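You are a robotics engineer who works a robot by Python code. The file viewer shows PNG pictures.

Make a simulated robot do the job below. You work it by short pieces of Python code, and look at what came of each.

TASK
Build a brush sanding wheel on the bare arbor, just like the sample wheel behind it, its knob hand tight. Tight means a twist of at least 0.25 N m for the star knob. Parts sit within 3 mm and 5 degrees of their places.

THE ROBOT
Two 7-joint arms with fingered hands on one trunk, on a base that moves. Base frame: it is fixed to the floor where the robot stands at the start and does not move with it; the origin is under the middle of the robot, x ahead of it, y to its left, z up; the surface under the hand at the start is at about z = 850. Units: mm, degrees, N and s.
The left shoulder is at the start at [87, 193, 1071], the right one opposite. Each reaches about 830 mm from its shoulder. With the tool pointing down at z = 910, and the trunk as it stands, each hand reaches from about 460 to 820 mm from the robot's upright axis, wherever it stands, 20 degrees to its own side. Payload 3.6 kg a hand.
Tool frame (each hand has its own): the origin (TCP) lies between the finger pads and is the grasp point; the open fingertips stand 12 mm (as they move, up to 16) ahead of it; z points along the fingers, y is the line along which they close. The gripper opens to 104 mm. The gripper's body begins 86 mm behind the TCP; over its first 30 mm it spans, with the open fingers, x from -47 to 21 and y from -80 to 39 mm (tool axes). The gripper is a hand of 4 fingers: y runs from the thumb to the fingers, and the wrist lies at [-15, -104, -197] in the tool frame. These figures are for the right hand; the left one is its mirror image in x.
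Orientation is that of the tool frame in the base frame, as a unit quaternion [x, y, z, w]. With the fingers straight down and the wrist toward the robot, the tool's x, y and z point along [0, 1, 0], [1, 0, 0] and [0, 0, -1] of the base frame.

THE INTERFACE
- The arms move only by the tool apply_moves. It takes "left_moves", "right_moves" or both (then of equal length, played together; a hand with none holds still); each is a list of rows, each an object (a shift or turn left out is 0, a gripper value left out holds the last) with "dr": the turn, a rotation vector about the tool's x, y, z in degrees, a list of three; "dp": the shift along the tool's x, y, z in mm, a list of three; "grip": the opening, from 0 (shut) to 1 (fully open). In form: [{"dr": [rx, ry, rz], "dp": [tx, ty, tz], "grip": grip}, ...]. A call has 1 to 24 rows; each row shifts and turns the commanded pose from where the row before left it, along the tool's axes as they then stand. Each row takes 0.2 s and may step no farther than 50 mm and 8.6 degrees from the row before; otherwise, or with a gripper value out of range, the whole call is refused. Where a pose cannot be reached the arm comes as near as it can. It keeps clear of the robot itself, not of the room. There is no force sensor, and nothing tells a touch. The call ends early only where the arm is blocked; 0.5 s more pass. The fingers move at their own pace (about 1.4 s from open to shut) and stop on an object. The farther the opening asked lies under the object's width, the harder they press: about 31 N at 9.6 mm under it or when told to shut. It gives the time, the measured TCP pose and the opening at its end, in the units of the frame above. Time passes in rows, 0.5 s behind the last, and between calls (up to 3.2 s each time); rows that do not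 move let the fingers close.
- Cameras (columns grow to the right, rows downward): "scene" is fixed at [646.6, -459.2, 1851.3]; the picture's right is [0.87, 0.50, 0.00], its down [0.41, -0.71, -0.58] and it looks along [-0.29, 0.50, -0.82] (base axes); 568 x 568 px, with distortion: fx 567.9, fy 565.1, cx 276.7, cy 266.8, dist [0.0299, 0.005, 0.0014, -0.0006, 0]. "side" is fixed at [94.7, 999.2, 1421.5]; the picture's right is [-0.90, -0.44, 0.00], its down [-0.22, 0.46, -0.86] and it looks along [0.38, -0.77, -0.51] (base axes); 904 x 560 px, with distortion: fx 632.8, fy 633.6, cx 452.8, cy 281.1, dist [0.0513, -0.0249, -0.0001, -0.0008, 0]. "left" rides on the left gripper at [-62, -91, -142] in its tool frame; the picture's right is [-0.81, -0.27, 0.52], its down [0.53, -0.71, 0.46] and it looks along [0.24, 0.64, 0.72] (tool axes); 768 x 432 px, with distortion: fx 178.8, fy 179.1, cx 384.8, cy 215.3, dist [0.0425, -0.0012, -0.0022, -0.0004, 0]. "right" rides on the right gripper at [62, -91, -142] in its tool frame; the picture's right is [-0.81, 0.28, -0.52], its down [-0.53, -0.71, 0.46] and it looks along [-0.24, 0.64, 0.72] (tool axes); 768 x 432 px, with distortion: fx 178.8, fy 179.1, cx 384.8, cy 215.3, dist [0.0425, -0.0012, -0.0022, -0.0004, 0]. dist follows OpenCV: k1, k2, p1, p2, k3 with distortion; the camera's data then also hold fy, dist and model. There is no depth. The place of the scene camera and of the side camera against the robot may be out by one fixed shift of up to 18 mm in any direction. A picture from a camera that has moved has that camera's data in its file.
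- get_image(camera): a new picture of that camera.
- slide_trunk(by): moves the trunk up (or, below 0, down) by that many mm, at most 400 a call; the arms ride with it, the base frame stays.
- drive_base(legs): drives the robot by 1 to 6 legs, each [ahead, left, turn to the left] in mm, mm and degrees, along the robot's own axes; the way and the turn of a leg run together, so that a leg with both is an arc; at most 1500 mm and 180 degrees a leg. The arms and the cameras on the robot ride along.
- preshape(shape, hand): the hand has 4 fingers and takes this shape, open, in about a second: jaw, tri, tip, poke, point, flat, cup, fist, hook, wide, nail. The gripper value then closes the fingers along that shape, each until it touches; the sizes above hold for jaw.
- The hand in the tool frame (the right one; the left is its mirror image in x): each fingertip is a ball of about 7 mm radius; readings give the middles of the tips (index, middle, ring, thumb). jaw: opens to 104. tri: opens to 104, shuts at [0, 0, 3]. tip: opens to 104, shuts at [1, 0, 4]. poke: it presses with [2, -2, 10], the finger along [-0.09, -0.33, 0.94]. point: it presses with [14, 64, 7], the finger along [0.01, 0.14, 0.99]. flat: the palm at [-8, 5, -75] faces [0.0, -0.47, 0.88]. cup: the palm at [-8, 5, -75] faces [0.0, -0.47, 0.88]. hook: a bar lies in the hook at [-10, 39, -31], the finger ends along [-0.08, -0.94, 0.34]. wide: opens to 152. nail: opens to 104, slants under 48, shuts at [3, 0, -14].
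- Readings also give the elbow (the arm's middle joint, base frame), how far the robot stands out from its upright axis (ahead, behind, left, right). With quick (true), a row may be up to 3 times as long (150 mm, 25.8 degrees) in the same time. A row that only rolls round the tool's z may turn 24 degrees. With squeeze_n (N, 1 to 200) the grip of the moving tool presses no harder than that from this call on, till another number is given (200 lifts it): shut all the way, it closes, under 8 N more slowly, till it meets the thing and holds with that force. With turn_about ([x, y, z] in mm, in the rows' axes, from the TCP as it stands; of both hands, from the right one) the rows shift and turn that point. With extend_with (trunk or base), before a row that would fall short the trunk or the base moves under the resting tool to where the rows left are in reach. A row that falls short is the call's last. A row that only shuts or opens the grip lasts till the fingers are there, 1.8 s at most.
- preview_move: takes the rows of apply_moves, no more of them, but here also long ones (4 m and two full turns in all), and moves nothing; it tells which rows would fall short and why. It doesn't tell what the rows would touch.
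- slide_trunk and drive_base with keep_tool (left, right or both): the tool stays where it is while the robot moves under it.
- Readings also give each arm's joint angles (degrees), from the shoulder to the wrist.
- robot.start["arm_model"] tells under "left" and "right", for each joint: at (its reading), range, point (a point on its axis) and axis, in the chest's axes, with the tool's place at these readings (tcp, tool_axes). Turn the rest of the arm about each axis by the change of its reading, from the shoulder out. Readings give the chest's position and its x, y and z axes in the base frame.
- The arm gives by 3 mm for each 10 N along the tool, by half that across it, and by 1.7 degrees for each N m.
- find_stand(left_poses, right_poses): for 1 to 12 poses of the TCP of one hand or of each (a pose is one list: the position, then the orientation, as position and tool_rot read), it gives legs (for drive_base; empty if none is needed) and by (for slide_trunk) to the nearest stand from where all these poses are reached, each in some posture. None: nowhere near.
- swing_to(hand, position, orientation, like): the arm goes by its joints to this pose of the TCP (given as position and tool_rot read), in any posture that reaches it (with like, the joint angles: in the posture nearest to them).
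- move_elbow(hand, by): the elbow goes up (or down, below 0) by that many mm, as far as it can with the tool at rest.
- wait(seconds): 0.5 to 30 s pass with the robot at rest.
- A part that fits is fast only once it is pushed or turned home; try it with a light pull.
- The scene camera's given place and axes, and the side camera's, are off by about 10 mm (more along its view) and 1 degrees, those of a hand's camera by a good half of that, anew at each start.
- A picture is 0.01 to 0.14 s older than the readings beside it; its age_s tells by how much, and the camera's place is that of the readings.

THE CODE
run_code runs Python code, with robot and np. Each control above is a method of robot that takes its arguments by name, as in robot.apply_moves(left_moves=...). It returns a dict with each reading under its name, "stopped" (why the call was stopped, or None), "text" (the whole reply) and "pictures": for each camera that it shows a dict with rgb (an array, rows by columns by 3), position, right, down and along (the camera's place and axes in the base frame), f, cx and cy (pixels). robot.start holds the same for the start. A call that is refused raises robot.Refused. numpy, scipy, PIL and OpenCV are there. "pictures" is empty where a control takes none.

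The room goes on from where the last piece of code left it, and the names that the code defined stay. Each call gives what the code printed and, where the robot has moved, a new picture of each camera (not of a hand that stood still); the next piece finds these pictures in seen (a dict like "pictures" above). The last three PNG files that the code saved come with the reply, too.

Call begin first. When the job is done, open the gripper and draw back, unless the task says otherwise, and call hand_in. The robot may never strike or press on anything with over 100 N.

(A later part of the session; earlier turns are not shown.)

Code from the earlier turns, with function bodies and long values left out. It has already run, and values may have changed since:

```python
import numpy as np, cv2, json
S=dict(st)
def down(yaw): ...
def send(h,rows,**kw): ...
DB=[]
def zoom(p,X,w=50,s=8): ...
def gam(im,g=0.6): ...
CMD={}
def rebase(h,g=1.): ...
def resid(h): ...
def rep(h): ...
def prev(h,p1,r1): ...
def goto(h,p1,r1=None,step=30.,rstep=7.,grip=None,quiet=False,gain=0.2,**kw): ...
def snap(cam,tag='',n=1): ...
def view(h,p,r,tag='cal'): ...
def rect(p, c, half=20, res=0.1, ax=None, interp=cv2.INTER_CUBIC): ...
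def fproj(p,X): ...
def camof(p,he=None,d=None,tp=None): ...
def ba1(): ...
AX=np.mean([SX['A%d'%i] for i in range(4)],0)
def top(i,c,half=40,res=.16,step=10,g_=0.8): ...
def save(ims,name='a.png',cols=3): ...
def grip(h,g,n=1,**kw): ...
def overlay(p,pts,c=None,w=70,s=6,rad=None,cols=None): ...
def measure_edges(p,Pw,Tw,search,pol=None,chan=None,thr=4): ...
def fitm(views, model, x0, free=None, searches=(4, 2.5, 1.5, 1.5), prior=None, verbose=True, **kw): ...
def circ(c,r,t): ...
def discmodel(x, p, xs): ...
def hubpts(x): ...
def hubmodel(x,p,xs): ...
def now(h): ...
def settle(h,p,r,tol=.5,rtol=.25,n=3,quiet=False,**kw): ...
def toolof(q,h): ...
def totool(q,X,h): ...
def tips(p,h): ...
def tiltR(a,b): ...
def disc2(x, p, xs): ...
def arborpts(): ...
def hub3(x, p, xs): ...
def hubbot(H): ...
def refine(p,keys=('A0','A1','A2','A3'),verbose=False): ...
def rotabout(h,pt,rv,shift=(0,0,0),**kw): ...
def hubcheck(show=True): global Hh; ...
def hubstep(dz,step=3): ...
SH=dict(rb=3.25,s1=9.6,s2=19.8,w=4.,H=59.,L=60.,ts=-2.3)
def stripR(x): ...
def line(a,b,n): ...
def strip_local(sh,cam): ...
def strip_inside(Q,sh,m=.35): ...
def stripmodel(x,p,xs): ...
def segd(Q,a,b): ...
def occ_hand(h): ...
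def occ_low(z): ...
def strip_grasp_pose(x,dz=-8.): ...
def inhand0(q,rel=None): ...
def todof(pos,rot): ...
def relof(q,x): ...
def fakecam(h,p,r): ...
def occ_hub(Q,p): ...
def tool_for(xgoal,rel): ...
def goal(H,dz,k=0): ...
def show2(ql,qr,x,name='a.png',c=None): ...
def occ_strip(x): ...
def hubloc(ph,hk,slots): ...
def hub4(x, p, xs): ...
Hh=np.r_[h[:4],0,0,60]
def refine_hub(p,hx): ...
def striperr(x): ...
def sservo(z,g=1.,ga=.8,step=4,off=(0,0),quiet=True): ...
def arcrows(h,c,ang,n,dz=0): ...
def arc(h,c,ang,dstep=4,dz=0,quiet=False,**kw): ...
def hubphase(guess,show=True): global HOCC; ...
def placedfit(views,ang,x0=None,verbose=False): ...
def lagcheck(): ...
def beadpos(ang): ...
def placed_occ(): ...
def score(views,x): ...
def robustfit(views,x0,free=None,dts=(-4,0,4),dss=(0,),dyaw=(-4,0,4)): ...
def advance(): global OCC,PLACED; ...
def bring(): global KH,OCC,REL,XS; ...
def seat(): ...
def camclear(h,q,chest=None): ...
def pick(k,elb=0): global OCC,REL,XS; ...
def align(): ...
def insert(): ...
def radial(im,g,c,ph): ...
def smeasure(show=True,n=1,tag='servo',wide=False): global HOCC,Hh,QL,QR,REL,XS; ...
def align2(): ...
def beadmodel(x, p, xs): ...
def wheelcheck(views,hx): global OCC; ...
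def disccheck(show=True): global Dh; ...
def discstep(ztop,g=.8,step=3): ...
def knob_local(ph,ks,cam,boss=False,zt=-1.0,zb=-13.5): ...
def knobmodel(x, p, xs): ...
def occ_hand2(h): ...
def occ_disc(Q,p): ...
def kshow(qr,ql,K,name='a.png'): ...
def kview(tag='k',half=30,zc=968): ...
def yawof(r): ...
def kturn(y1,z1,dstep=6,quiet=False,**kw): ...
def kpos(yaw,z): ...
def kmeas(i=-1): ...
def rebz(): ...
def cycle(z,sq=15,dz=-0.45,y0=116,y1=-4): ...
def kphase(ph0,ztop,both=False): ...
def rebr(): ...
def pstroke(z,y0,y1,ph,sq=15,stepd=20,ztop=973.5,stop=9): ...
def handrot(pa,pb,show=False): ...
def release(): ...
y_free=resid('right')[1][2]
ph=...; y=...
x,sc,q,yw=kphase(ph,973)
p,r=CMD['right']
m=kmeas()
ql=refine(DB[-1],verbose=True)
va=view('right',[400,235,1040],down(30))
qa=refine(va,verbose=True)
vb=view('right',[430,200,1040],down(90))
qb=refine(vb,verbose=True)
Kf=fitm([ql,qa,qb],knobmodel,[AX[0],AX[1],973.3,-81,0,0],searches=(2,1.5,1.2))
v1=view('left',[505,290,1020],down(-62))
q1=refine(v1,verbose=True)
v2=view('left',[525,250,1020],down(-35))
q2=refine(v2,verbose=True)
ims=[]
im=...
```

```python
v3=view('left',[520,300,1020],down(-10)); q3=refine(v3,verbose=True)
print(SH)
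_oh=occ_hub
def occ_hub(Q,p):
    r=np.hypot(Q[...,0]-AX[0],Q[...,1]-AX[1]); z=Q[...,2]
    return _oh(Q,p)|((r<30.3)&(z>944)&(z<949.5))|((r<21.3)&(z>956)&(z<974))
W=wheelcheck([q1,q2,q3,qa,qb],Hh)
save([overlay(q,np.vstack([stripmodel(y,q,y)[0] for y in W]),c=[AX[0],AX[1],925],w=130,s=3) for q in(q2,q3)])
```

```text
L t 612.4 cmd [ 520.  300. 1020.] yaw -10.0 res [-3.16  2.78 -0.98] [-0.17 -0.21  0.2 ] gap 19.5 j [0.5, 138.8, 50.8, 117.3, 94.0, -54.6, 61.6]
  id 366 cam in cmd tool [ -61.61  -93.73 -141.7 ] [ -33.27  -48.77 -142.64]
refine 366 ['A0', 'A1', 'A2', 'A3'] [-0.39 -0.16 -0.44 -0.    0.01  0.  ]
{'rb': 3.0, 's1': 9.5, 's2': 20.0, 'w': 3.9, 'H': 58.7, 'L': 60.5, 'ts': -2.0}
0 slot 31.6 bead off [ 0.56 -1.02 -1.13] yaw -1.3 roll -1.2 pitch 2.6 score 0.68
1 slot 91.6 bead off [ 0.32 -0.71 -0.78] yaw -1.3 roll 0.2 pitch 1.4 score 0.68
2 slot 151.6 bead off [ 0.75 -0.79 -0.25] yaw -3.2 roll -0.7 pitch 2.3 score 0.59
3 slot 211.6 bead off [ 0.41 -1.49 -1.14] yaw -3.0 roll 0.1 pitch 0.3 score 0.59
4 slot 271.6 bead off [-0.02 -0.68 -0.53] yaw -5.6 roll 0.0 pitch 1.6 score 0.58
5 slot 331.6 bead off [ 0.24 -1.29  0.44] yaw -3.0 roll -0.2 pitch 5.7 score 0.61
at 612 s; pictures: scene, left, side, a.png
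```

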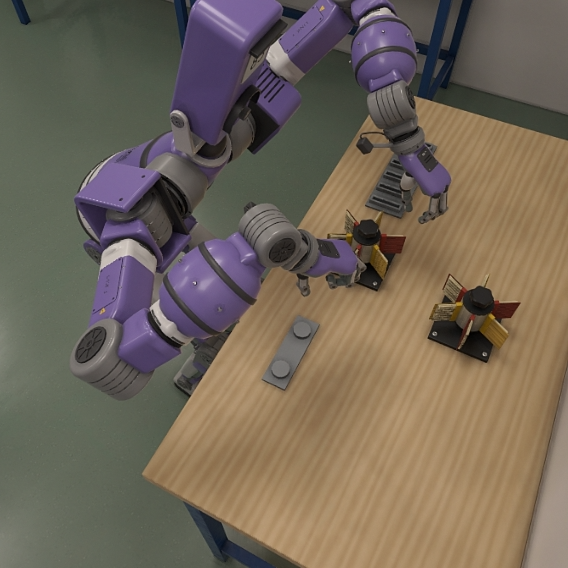

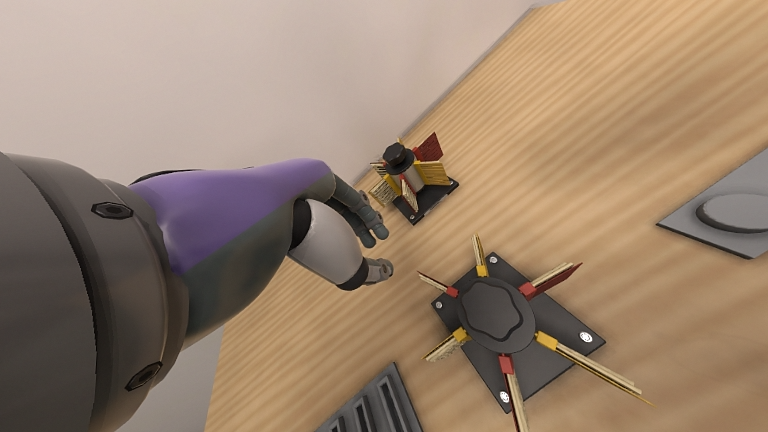

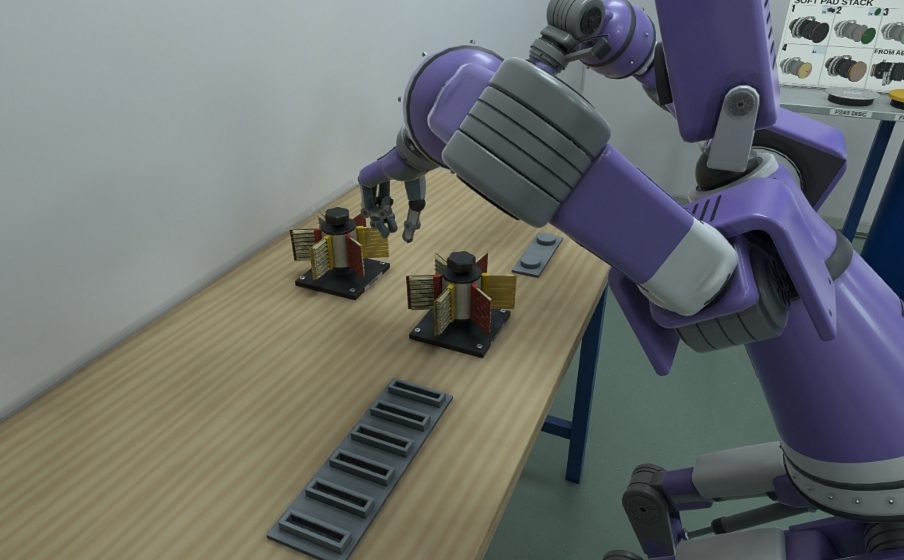

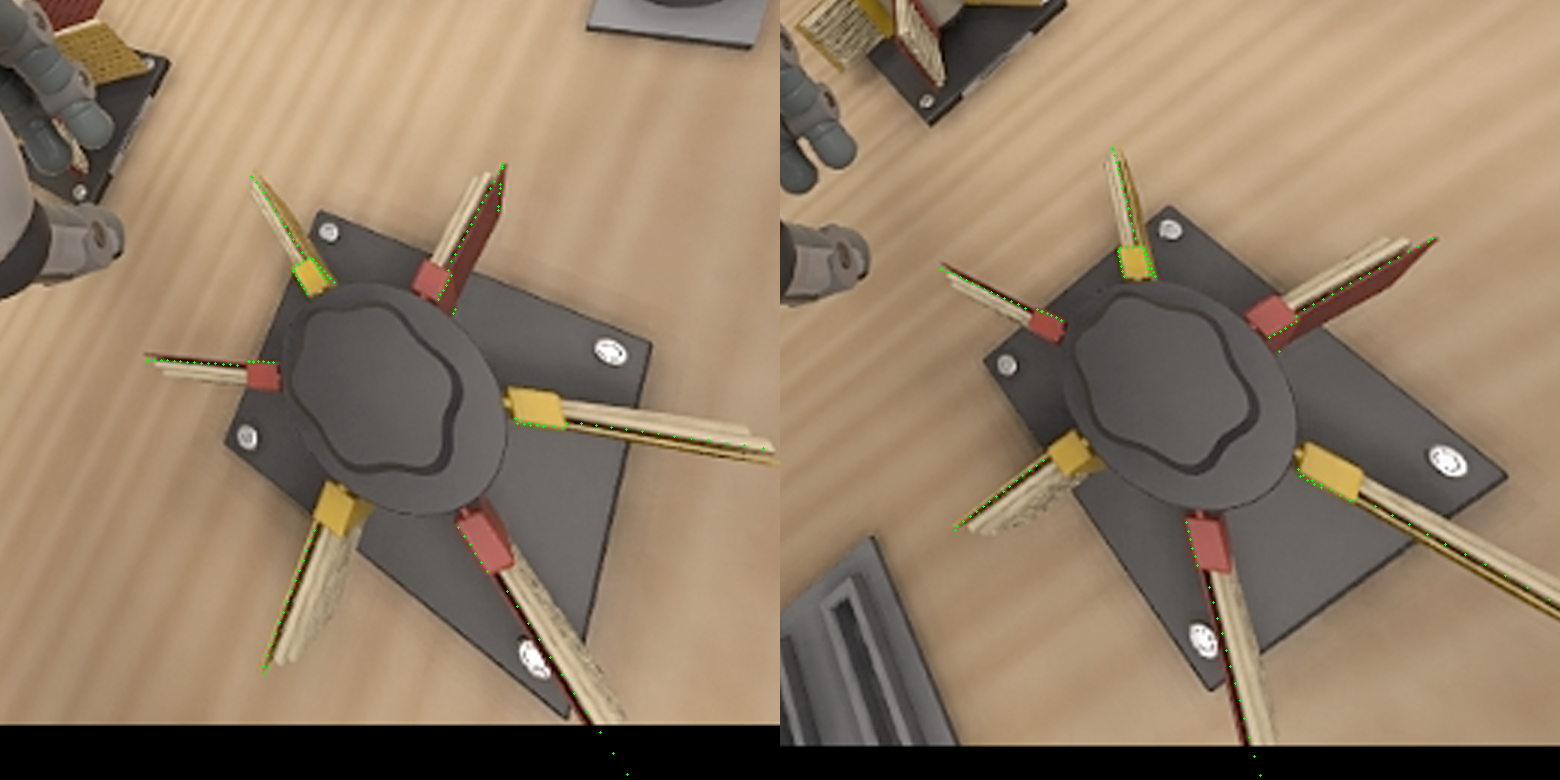

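```python
def stripcrop(q,ang,c=None,z=943.7,res=.1):
    c=Hh[:2] if c is None else c
    a=np.array([np.cos(np.radians(ang)),np.sin(np.radians(ang)),0]); b=np.array([-a[1],a[0],0])
    r=np.arange(25,85,res); t=np.arange(12,-14,-res); Rr,Tt=np.meshgrid(r,t)
    X=np.array([c[0],c[1],z])+Rr[...,None]*a+Tt[...,None]*b
    uv=fproj(q,X.reshape(-1,3)).reshape(len(t),len(r),2).astype(np.float32)
    im=gam(cv2.remap(q['rgb'],uv[...,0],uv[...,1],cv2.INTER_CUBIC),.8).copy()
    for tt in range(-12,12,2):
        y=int(round((12-tt)/res))
        for x in range(0,len(r),10): im[y,x]=(0,255,0) if tt else (0,0,255); im[y,x+1]=im[y,x]
        if tt%4==0: cv2.putText(im,str(tt),(2,y+4),0,.4,(0,255,255),1)
    cv2.putText(im,'%d %.0f'%(q['id'],ang),(480,20),0,.6,(255,0,255),2)
    return im
save([stripcrop(q,Hh[3]+60*k) for k in range(6) for q in(q1,q2,q3)],cols=3)
```

```text
at 612 s; pictures: a.png
```

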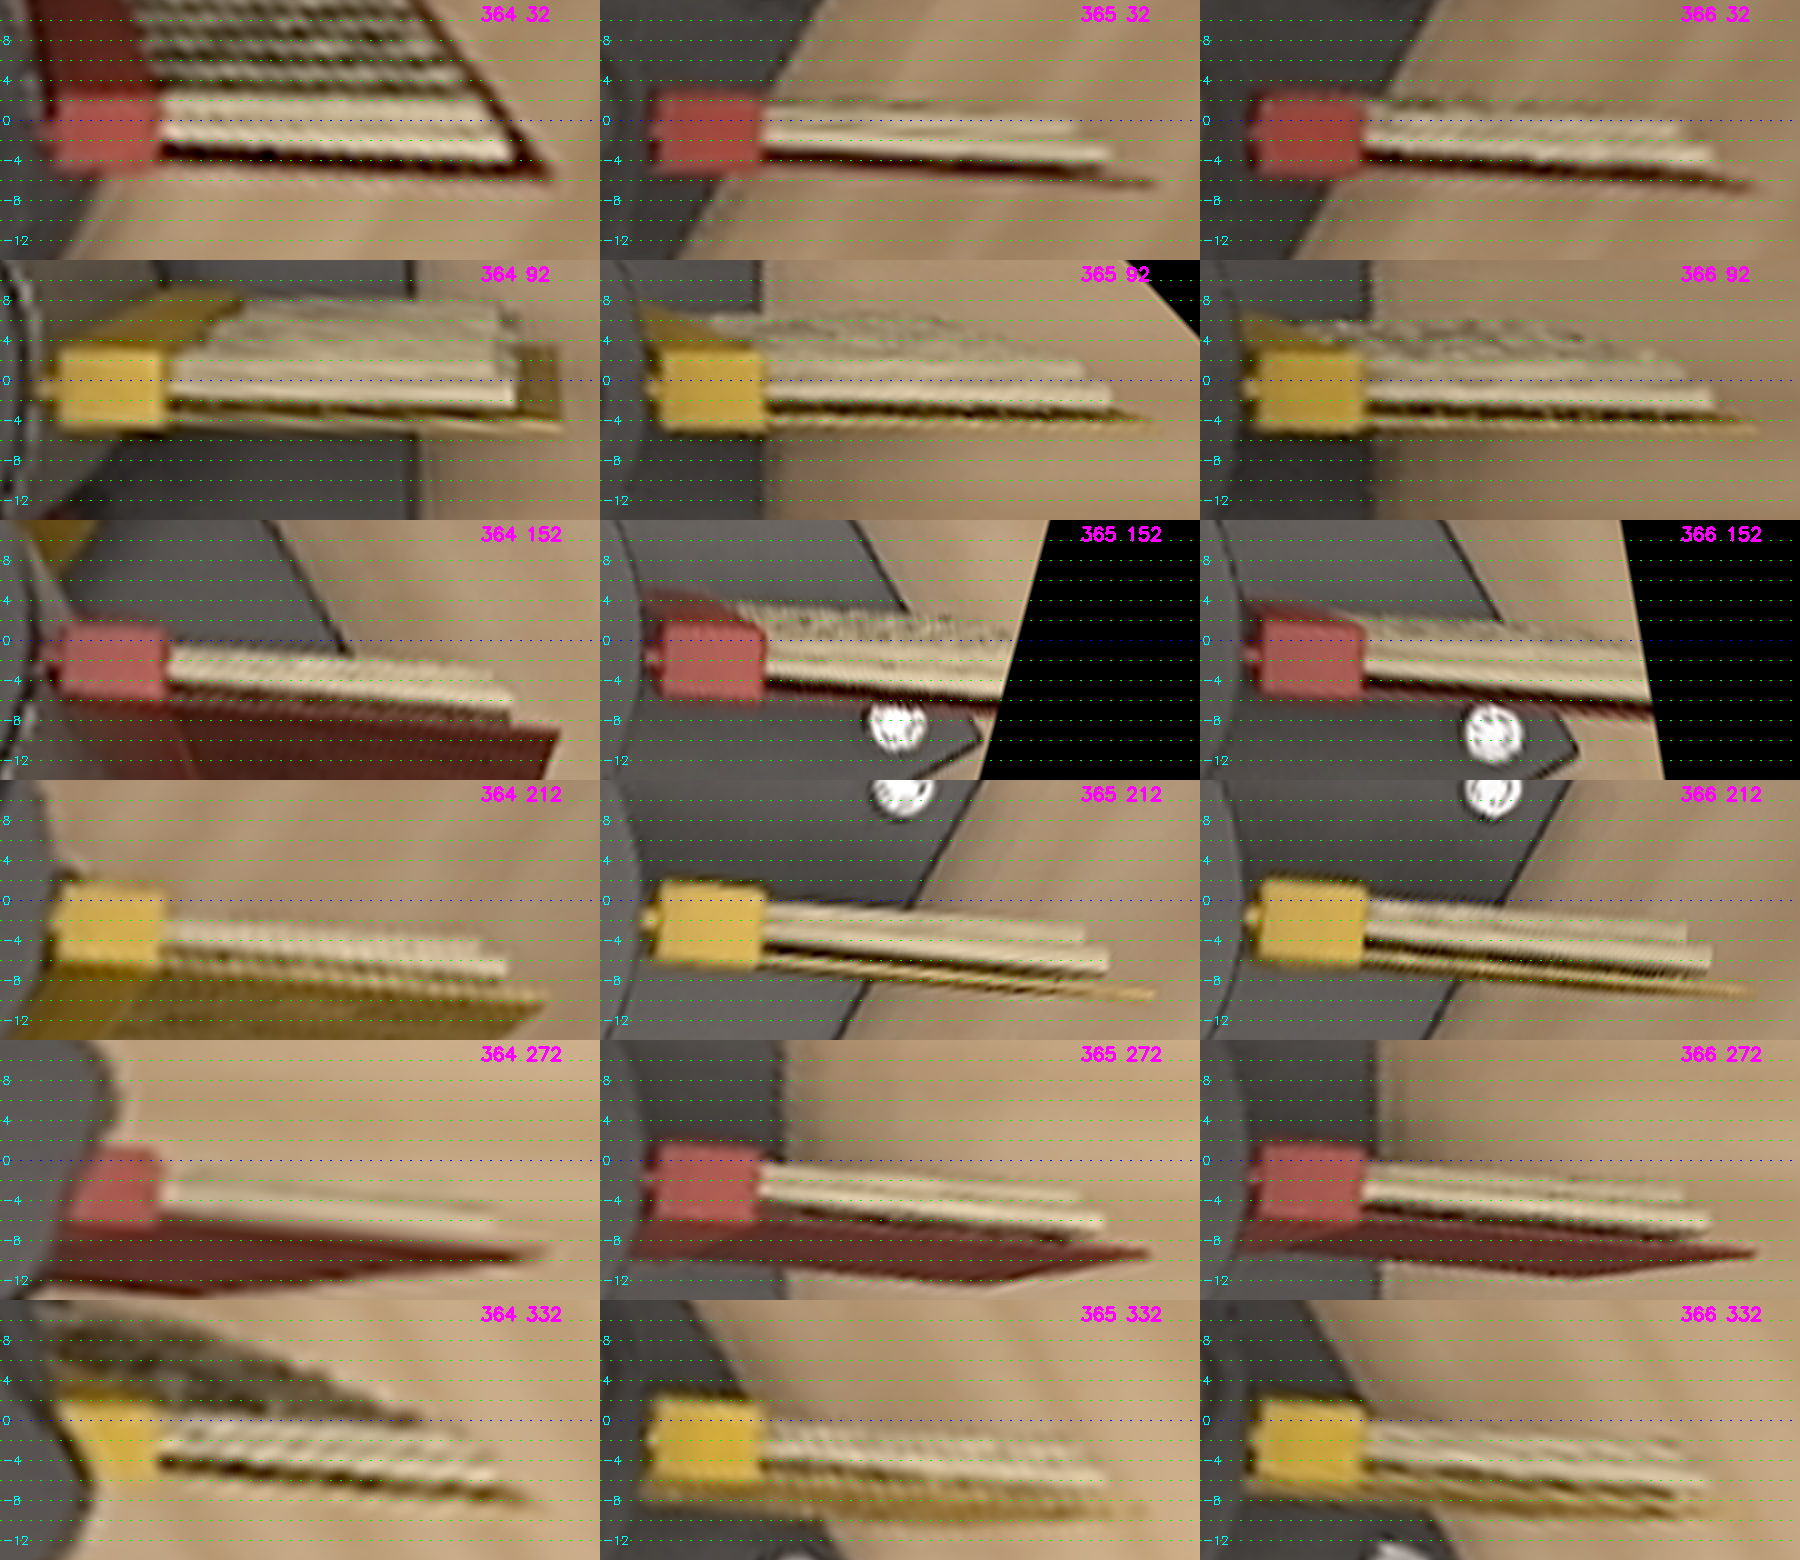

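```python
rebase('left'); p,r=CMD['left']; CMD['left']=(p,r)
goto('left',[540,470,1080],down(-30),gain=0)
def spose(ang,z,yaw,r=62,t=-1.6):
    a=np.radians(ang); return np.array([Hh[0]+r*np.cos(a)-t*np.sin(a),Hh[1]+r*np.sin(a)+t*np.cos(a),z]),down(yaw)
rebase('right')
grip('right',0.27)
p,r=spose(271.6,1010,0.8); print(prev('right',p,r)[:100])
goto('right',p,r,gain=0); rebase('right')
p,r=spose(271.6,965,0.8); goto('right',p,r,gain=0,step=15)
for ang,yaw in((271.6,.8),(331.6,60.8),(211.6,120.8),(151.6,60.8)):
    print(ang,prev('right',*spose(ang,936,yaw))[:90].replace('\n',' '))
pr=snap('right','n',2); q=refine(pr,verbose=True)
save([stripcrop(q,271.6)],'a.png')
```

```text
L t 614.0 cmd [ 540.  470. 1080.] yaw -30.0 res [-0.15  1.65  1.5 ] [-0.22  0.23 -0.45] gap 19.5 j [-0.2, 118.7, 54.8, 92.5, 117.6, -67.3, -4.2]
gap 25.0 tips [[8.9, 20.4, 4.7], [-9.1, 19.6, 3.7], [-25.0, -8.0, -55.4], [0.0, -19.7, 3.2]]
every row is in reach
right fingertips at the last pose, as now bent (base frame): [[460.0, 210.0, 1
R t 617.4 cmd [ 438.08  197.11 1010.  ] yaw 0.8 res [4.61 2.93 0.28] [-0.11 -0.13 -0.39] gap 26.4 j [149.0, 22.6, -85.0, 120.8, 80.0, -95.8, 96.8]
R t 618.5 cmd [438.08 197.11 965.  ] yaw 0.8 res [-3.49  1.25  0.58] [-0.25  0.26  0.22] gap 26.4 j [144.5, 22.9, -88.4, 125.8, 74.5, -94.5, 101.0]
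271.6 every row is in reach right fingertips at the last pose, as now bent (base frame): [[457.0
331.6 every row is in reach right fingertips at the last pose, as now bent (base frame): [[492.0
211.6 every row is in reach right fingertips at the last pose, as now bent (base frame): [[363.0
151.6 every row is in reach right fingertips at the last pose, as now bent (base frame): [[384.0
refine 367 [] None
at 619 s; pictures: scene, right, left, side, a.png
```

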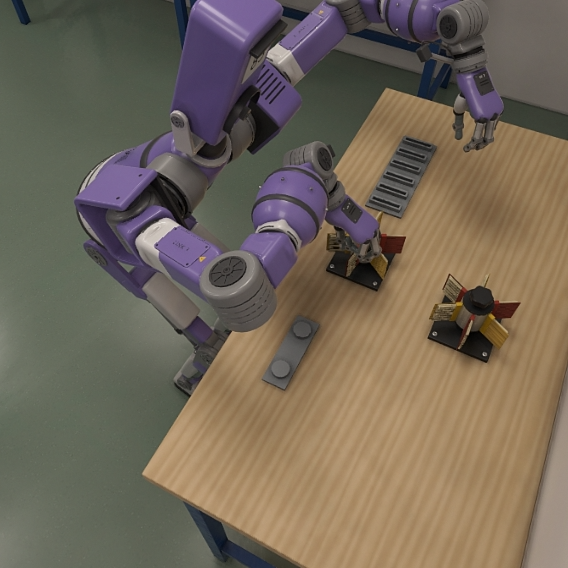

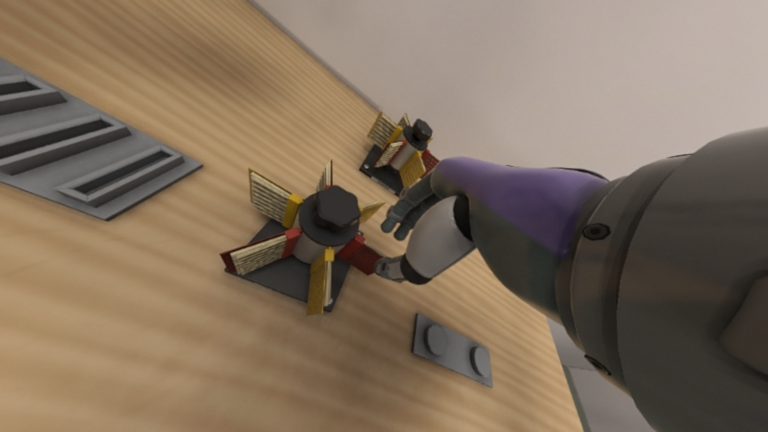

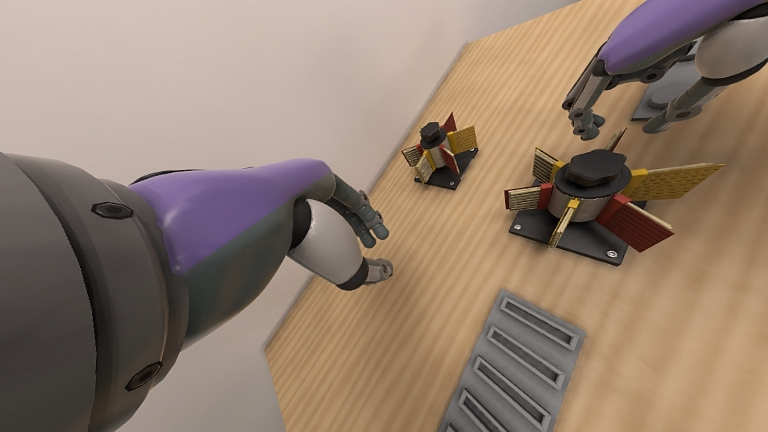

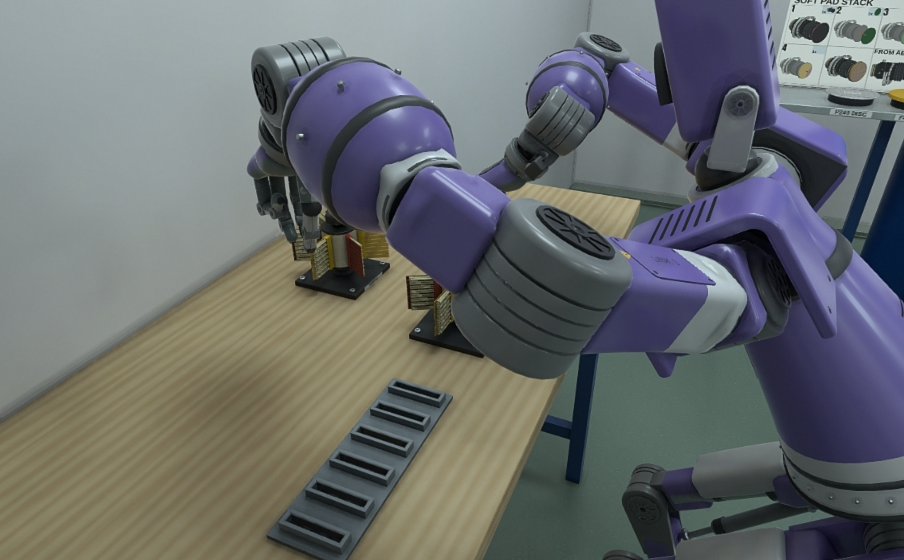

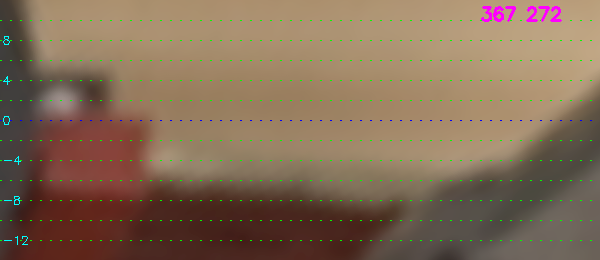

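```python
def servo(h,p,r,n=4,g=.6,tol=.6,step=10):
    for i in range(n):
        t,rr=now(h); e=p-t
        if np.abs(e).max()<tol and i>0: break
        pc,rc=CMD[h]; gg=1. if np.linalg.norm(e)>8 else g
        if np.linalg.norm(e)>8: goto(h,pc+np.r_[g*e[:2],e[2]] if np.linalg.norm(e[:2])<5 else pc+e,r,gain=0,quiet=True,step=step)
        else: goto(h,pc+gg*e,r,gain=0,quiet=True,step=step)
    t,rr=now(h); print('servo err',t-p,(rr*r.inv()).as_rotvec(degrees=True))
    return t-p
servo('right',*spose(271.6,962,.8))
e=servo('right',*spose(271.6,950,.8))
if np.abs(e[:2]).max()<1.5:
    e=servo('right',*spose(271.6,937,.8),step=5)
pr=snap('right','n',2); q=camof(pr); pl=snap('left','n',2); ql=refine(pl)
save([zoom(q,spose(271.6,937,.8)[0],60,5),zoom(ql,spose(271.6,937,.8)[0],60,5)],'a.png')
```

```text
servo err [ 0.11  0.29 -0.26] [-0.29  0.27  0.18]
servo err [ 0.23 -0.22  0.22] [-0.29  0.33  0.21]
servo err [-0.34 -0.03  0.62] [-0.29  0.31  0.18]
at 623 s; pictures: scene, right, side, a.png
```

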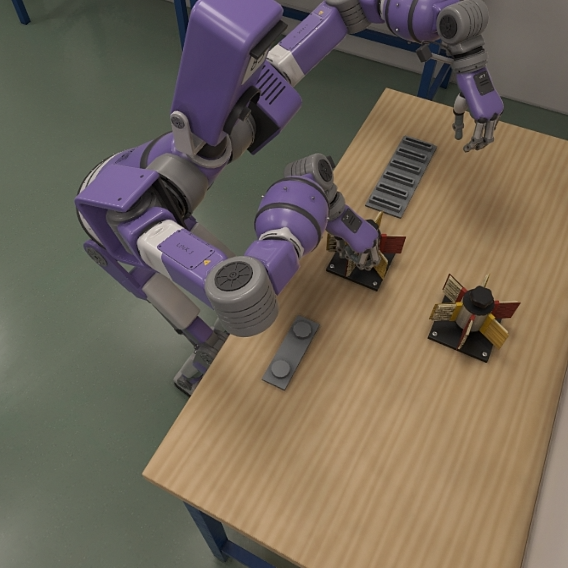

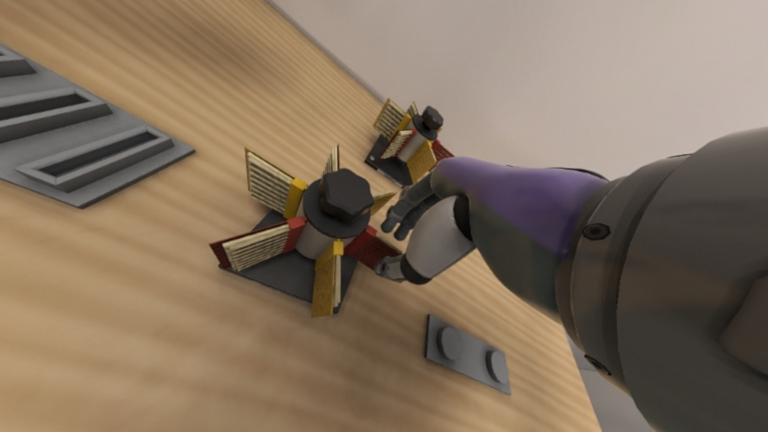

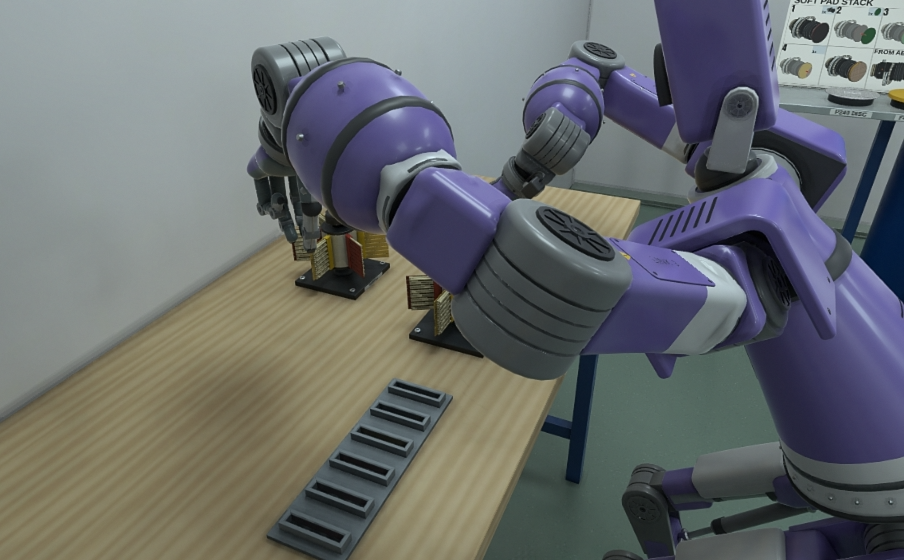

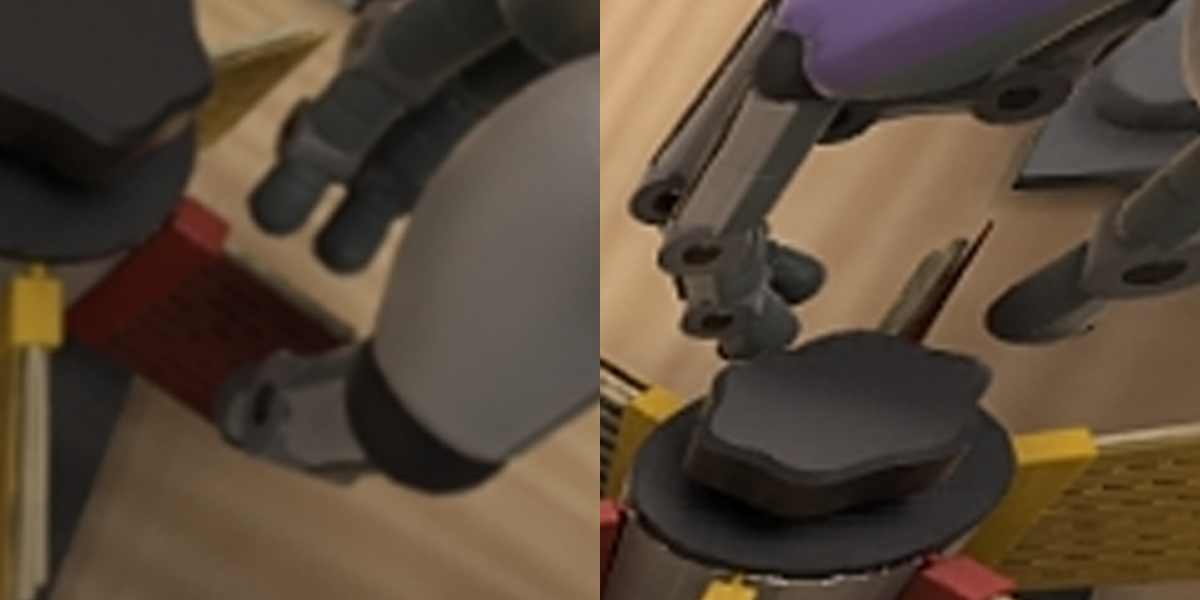

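```python
c0=stripcrop(ql,271.6)
grip('right',0.07,squeeze_n=2); grip('right',0.07); rep('right')
pl=snap('left','n',2); ql1=refine(pl); c1=stripcrop(ql1,271.6); z1=zoom(ql1,spose(271.6,937,.8)[0],60,5)
grip('right',0.27)
pl=snap('left','n',2); ql2=refine(pl); c2=stripcrop(ql2,271.6); z2=zoom(ql2,spose(271.6,937,.8)[0],60,5)
save([c0,c1,c2],'a.png'); save([z1,z2],'b.png')
```

```text
gap 9.0 tips [[9.1, 9.9, 3.9], [-8.9, 9.5, 3.1], [-25.7, -7.0, -55.5], [0.6, -11.3, 3.1]]
gap 9.5 tips [[9.3, 11.2, 4.3], [-8.9, 9.5, 3.1], [-25.7, -7.0, -55.5], [0.6, -11.3, 3.1]]
R t 625.0 cmd [440.07 197.13 938.46] yaw 0.8 res [-2.16 -0.03 -0.8 ] [-0.28  0.26  0.19] gap 9.5 j [142.7, 22.7, -91.8, 126.8, 70.7, -92.7, 102.9]
gap 29.0 tips [[8.6, 21.2, 3.8], [-8.7, 21.0, 4.1], [-25.7, -7.0, -55.5], [-0.1, -21.4, 3.2]]
at 626 s; pictures: scene, right, side, a.png, b.png
```

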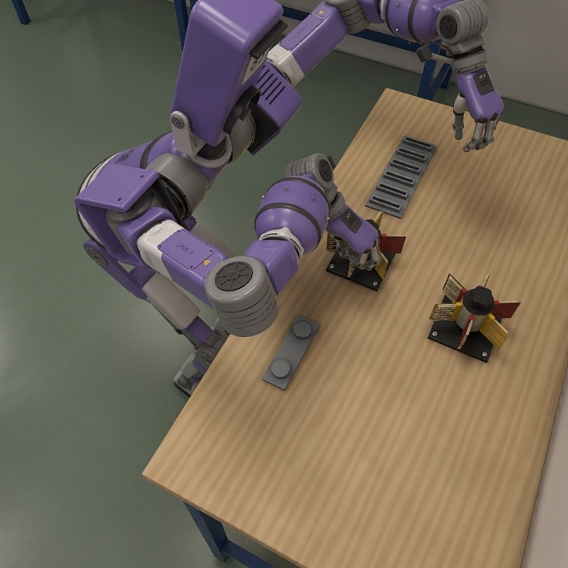

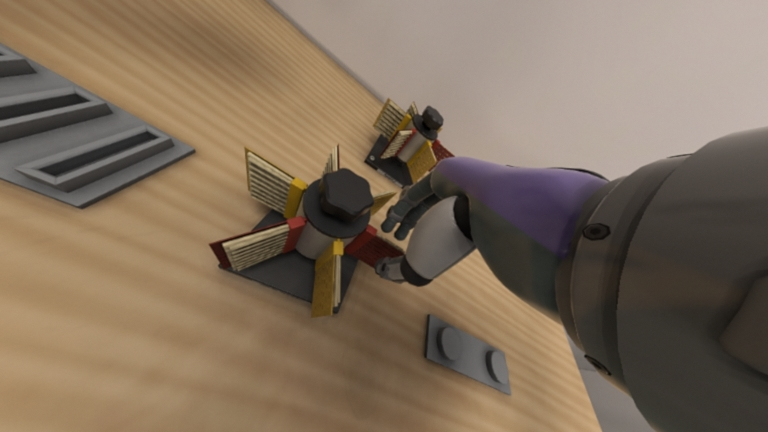

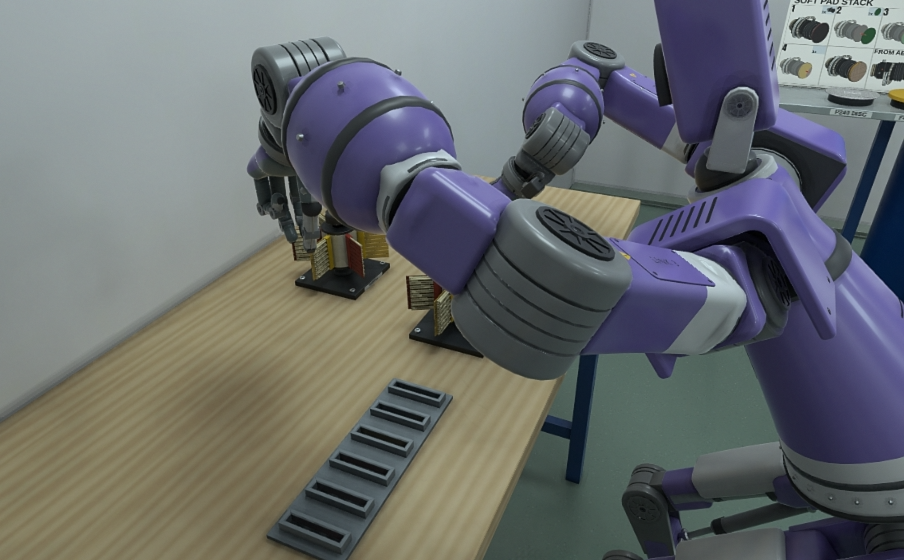

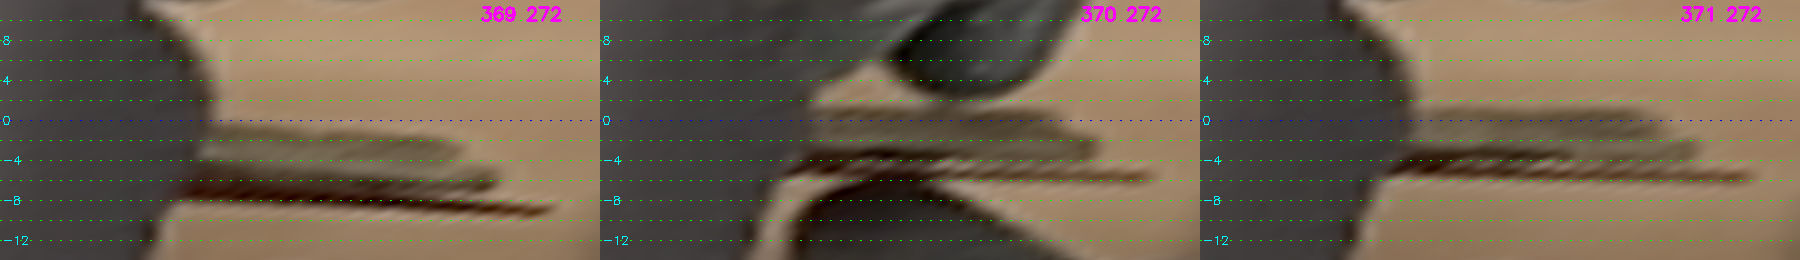

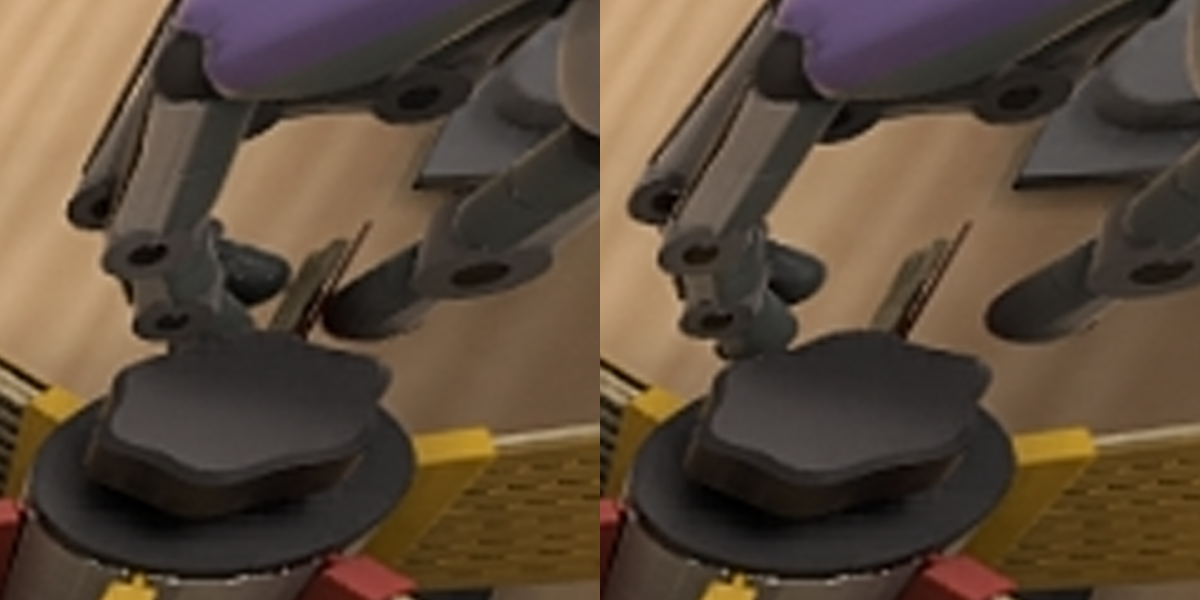

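```python
def liftr(z=1005):
    pc,rc=CMD['right']; goto('right',[pc[0],pc[1],pc[2]+20],gain=0,step=7,quiet=True); goto('right',[pc[0],pc[1],z],gain=0,step=15,quiet=True)
def straighten(ang,yaw):
    p,r=spose(ang,1005,yaw,t=-1.3); goto('right',p,r,gain=0,step=20,rstep=6)
    servo('right',*spose(ang,975,yaw,t=-1.3),n=2)
    servo('right',*spose(ang,960,yaw,t=-1.3))
    e=servo('right',*spose(ang,951,yaw,t=-1.3))
    if np.abs(e[:2]).max()>1.5: print('off'); return None
    e=servo('right',*spose(ang,937,yaw,t=-1.3),step=5,tol=.5)
    if np.abs(e).max()>1.2: print('off low'); return None
    q0=refine(snap('left','n',2)); 
    grip('right',0.07,squeeze_n=2); grip('right',0.27)
    liftr()
    q1=refine(snap('left','n',2))
    return [stripcrop(q0,ang),stripcrop(q1,ang)]
liftr()
ims=[]
for ang,yaw in((331.6,60.8),(211.6,120.8)):
    o=straighten(ang,yaw)
    if o is None: break
    ims+=o
if ims: save(ims,cols=2)
```

```text
R t 631.1 cmd [ 491.87  228.5  1005.  ] yaw 60.8 res [-3.55  1.69 -0.8 ] [-0.09  0.16  0.28] gap 29.6 j [134.2, 28.6, -78.3, 104.7, 92.0, -68.3, 18.3]
servo err [-0.32  0.22  0.16] [-0.12  0.17  0.35]
servo err [-0.51  1.24  0.29] [-0.14  0.11  0.36]
servo err [-0.38 -0.07 -0.24] [-0.19  0.12  0.39]
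servo err [-0.49 -0.39 -0.62] [-0.2   0.09  0.42]
gap 10.4 tips [[9.2, 9.7, 4.3], [-8.5, 10.1, 4.2], [-25.7, -7.0, -55.5], [0.2, -11.9, 2.5]]
gap 30.2 tips [[7.9, 20.5, 3.9], [-9.1, 21.5, 4.2], [-25.3, -6.8, -55.5], [0.1, -22.3, 2.1]]
R t 644.7 cmd [ 384.46  227.75 1005.  ] yaw 120.8 res [-1.87  1.5   0.7 ] [-0.14  0.22  0.37] gap 30.4 j [126.1, 23.5, -67.8, 103.4, 120.3, -82.4, -36.4]
servo err [-0.02 -0.22 -0.41] [-0.19  0.3   0.19]
servo err [-0.83  0.97 -0.22] [-0.16  0.32  0.15]
servo err [0.17 0.49 1.18] [-0.22  0.37  0.11]
servo err [-0.41 -0.05 -0.21] [-0.2   0.38  0.09]
gap 8.4 tips [[8.6, 9.4, 3.1], [-8.6, 10.7, 4.2], [-25.4, -7.3, -56.2], [0.0, -11.8, 3.1]]
gap 28.6 tips [[9.4, 21.5, 4.2], [-8.1, 21.2, 3.6], [-25.3, -6.3, -54.8], [0.2, -20.6, 2.9]]
at 657 s; pictures: scene, right, side, a.png
```

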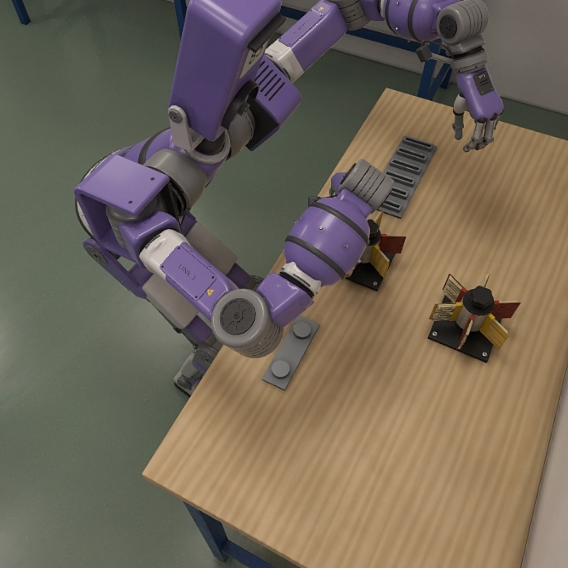

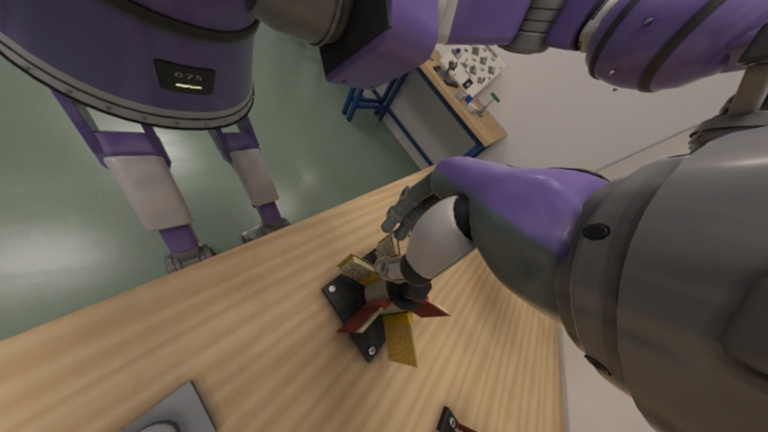

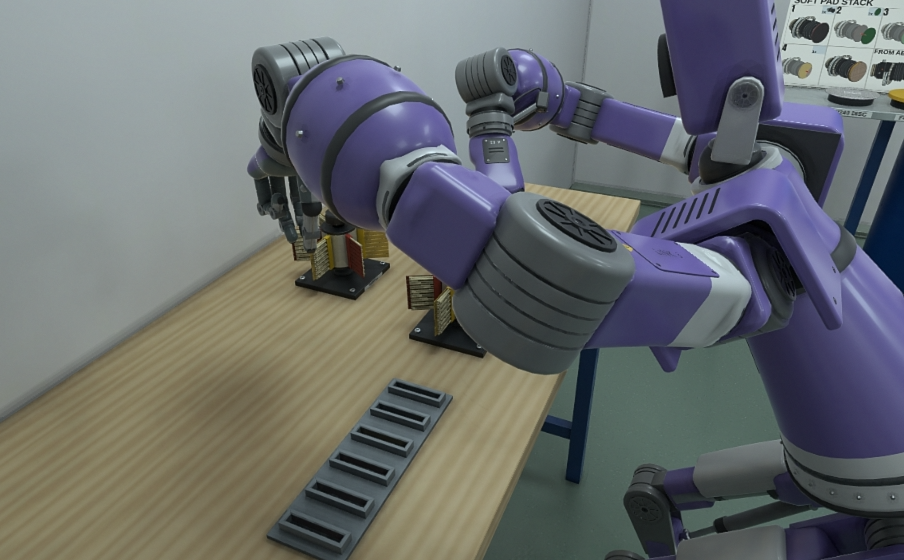

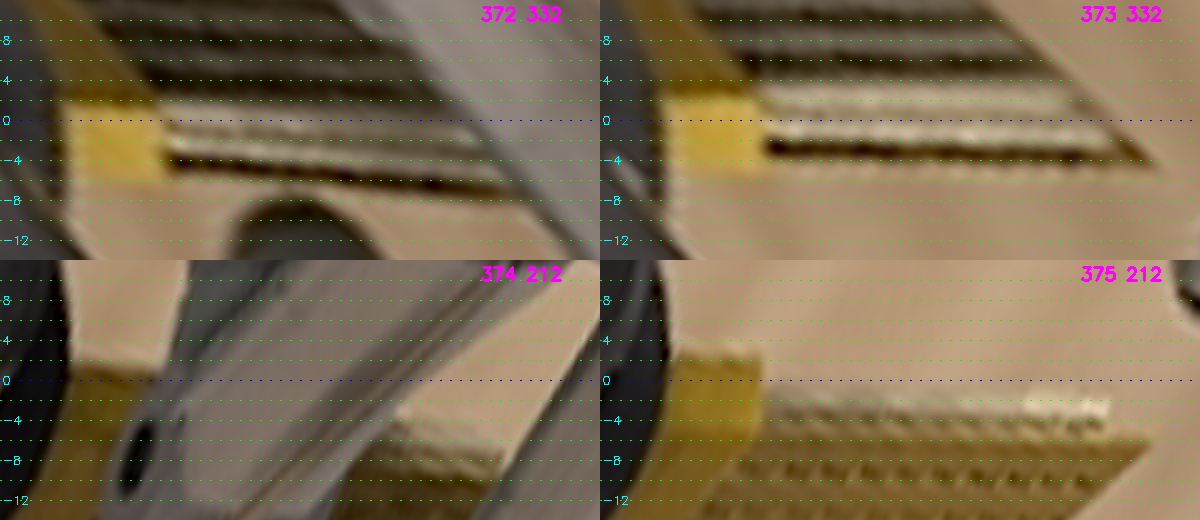

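```python
o=straighten(151.6,60.8)
if o: save(o,cols=2)
```

```text
R t 659.2 cmd [ 384.03  289.76 1005.  ] yaw 60.8 res [-2.03  0.12 -0.15] [-0.23  0.24  0.26] gap 28.9 j [142.2, 20.6, -80.5, 119.2, 87.9, -67.3, 43.9]
servo err [-1.08  0.32  0.29] [-0.09  0.21  0.4 ]
servo err [0.6  0.51 0.25] [-0.1   0.22  0.41]
servo err [0.32 0.62 0.93] [-0.13  0.24  0.4 ]
servo err [-1.12  0.07 -0.39] [-0.09  0.26  0.44]
gap 8.0 tips [[9.1, 8.8, 3.6], [-7.8, 10.3, 4.3], [-25.4, -6.7, -56.6], [-0.1, -11.7, 2.2]]
gap 27.6 tips [[9.1, 21.1, 4.4], [-8.1, 21.3, 4.0], [-25.4, -6.6, -55.1], [0.0, -21.5, 2.1]]
at 672 s; pictures: scene, right, side, a.png
```

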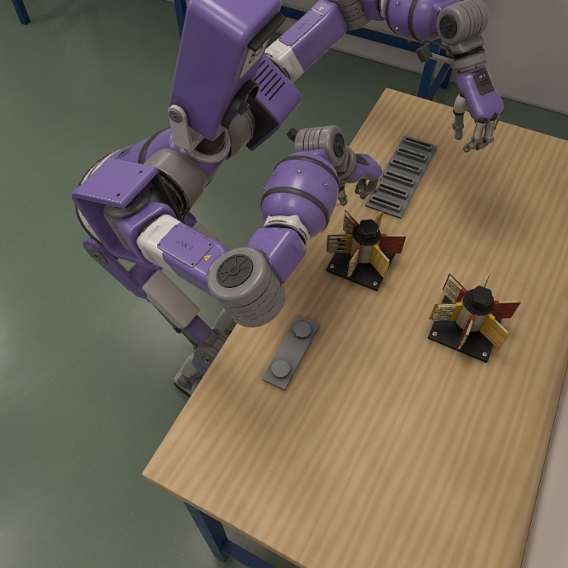

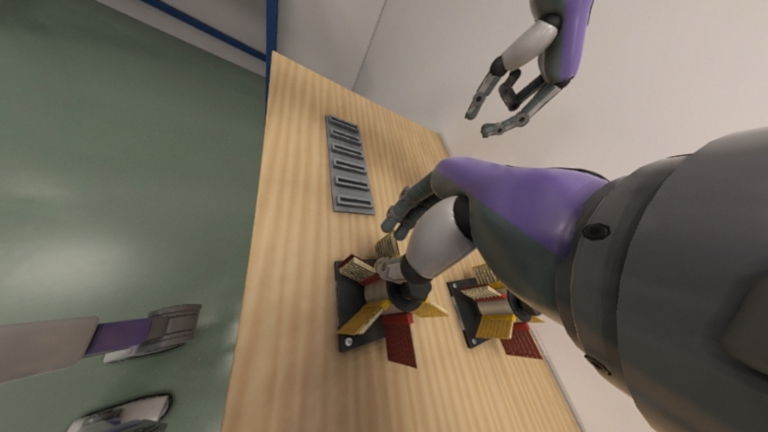

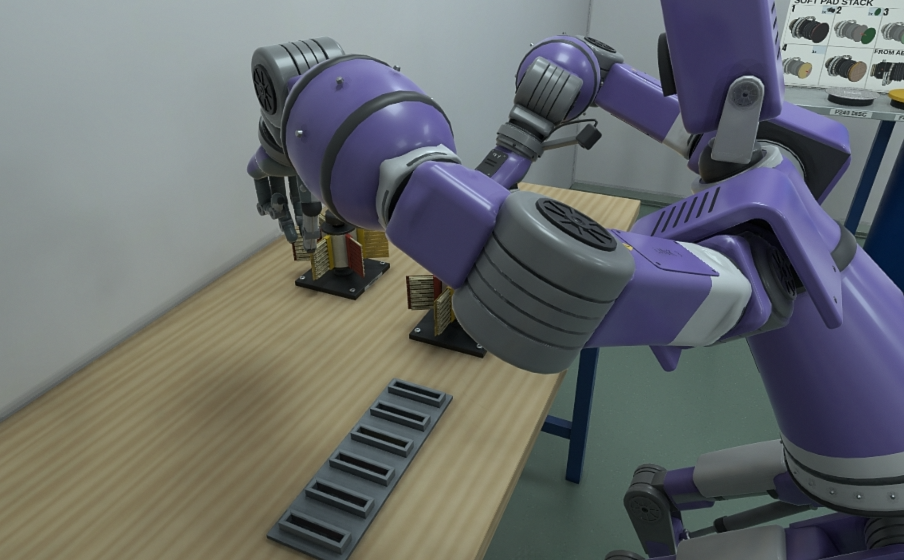

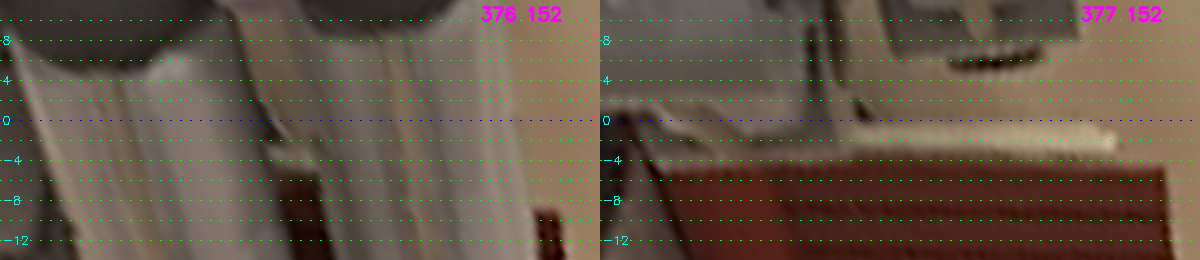

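```python
pc,rc=CMD['right']; goto('right',[pc[0],pc[1]-20,1050],gain=0)
goto('right',[450,0,1070],down(50),gain=0)
grip('right',1.0,squeeze_n=200)
rebase('left')
v1=view('left',[505,290,1040],down(-35)); q1=refine(v1,verbose=True)
v2=view('left',[520,250,1040],down(-30)); q2=refine(v2,verbose=True)
v3=view('left',[700,225,1050],down(-25))
ims=[]
im,g=rect(q2,[AX[0],AX[1],943.7],100,.25); ims.append(radial(gam(im,.8),g,Hh,30))
if v3 is not None:
    q3=camof(v3); im,g=rect(q3,[690,209.6,943.7],100,.25); ims.append(radial(gam(im,.8),g,Hh,32.4))
save(ims,'a.png')
save([stripcrop(q,Hh[3]+60*k) for k in range(6) for q in(q1,q2)],'b.png',cols=2)
x=fitm([q1,q2],knobmodel,Kf,searches=(2,1.5,1.2)); print(Kf)
```

```text
R t 672.5 cmd [ 385.62  269.84 1050.  ] yaw 60.8 res [-3.17 -0.85 -0.44] [-0.03  0.2   0.4 ] gap 27.9 j [143.8, 23.6, -75.7, 117.7, 94.1, -70.9, 39.5]
R t 674.9 cmd [ 450.    0. 1070.] yaw 50.0 res [-1.1   1.18 -0.13] [0.24 0.18 0.61] gap 27.9 j [137.6, 65.1, -68.0, 115.1, 108.4, -81.0, 5.5]
gap 96.4 tips [[7.9, 59.3, 3.4], [-7.7, 59.0, 3.4], [-25.4, -6.6, -55.1], [0.7, -59.5, 0.4]]
L t 682.3 cmd [ 505.  290. 1040.] yaw -35.0 res [ 0.75 -1.97 -1.19] [ 0.04 -0.12 -0.09] gap 19.5 j [-4.2, 133.7, 56.9, 113.2, 108.0, -50.6, 26.2]
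  id 378 cam in cmd tool [ -63.42  -88.66 -139.1 ] [ -33.39  -48.49 -142.37]
refine 378 ['A0', 'A1', 'A2', 'A3'] [ 0.26  0.13 -0.25  0.01 -0.02  0.05]
L t 684.5 cmd [ 520.  250. 1040.] yaw -30.0 res [ 2.5  -1.34 -2.18] [-0.19 -0.05 -0.15] gap 19.5 j [-6.5, 142.2, 57.9, 110.0, 104.3, -49.2, 37.7]
  id 379 cam in cmd tool [ -62.59  -88.8  -140.1 ] [ -33.15  -48.38 -142.3 ]
refine 379 ['A0', 'A1', 'A2', 'A3'] [-0.25  0.29 -0.17  0.02  0.02 -0.02]
skip [700, 225, 1050] left hand would fall short: row 2, 3, 4 (row 2: joint 2 at its end (1 is at the shoulder); short by 7.0 mm and 0.0 degrees; another posture of the arm reaches the last pose; with extend_with the robot looks for a place from which the rows are in reach)
left fingertips at the last pose, as now bent (
fit [436.97 259.02 970.72 -83.2   -0.78  -4.54] | px [(378, 80, 0.15), (379, 80, 0.3)]
[437.32 259.12 973.04 -82.11  -1.68   0.03]
at 686 s; pictures: scene, right, left, side, a.png, b.png
```

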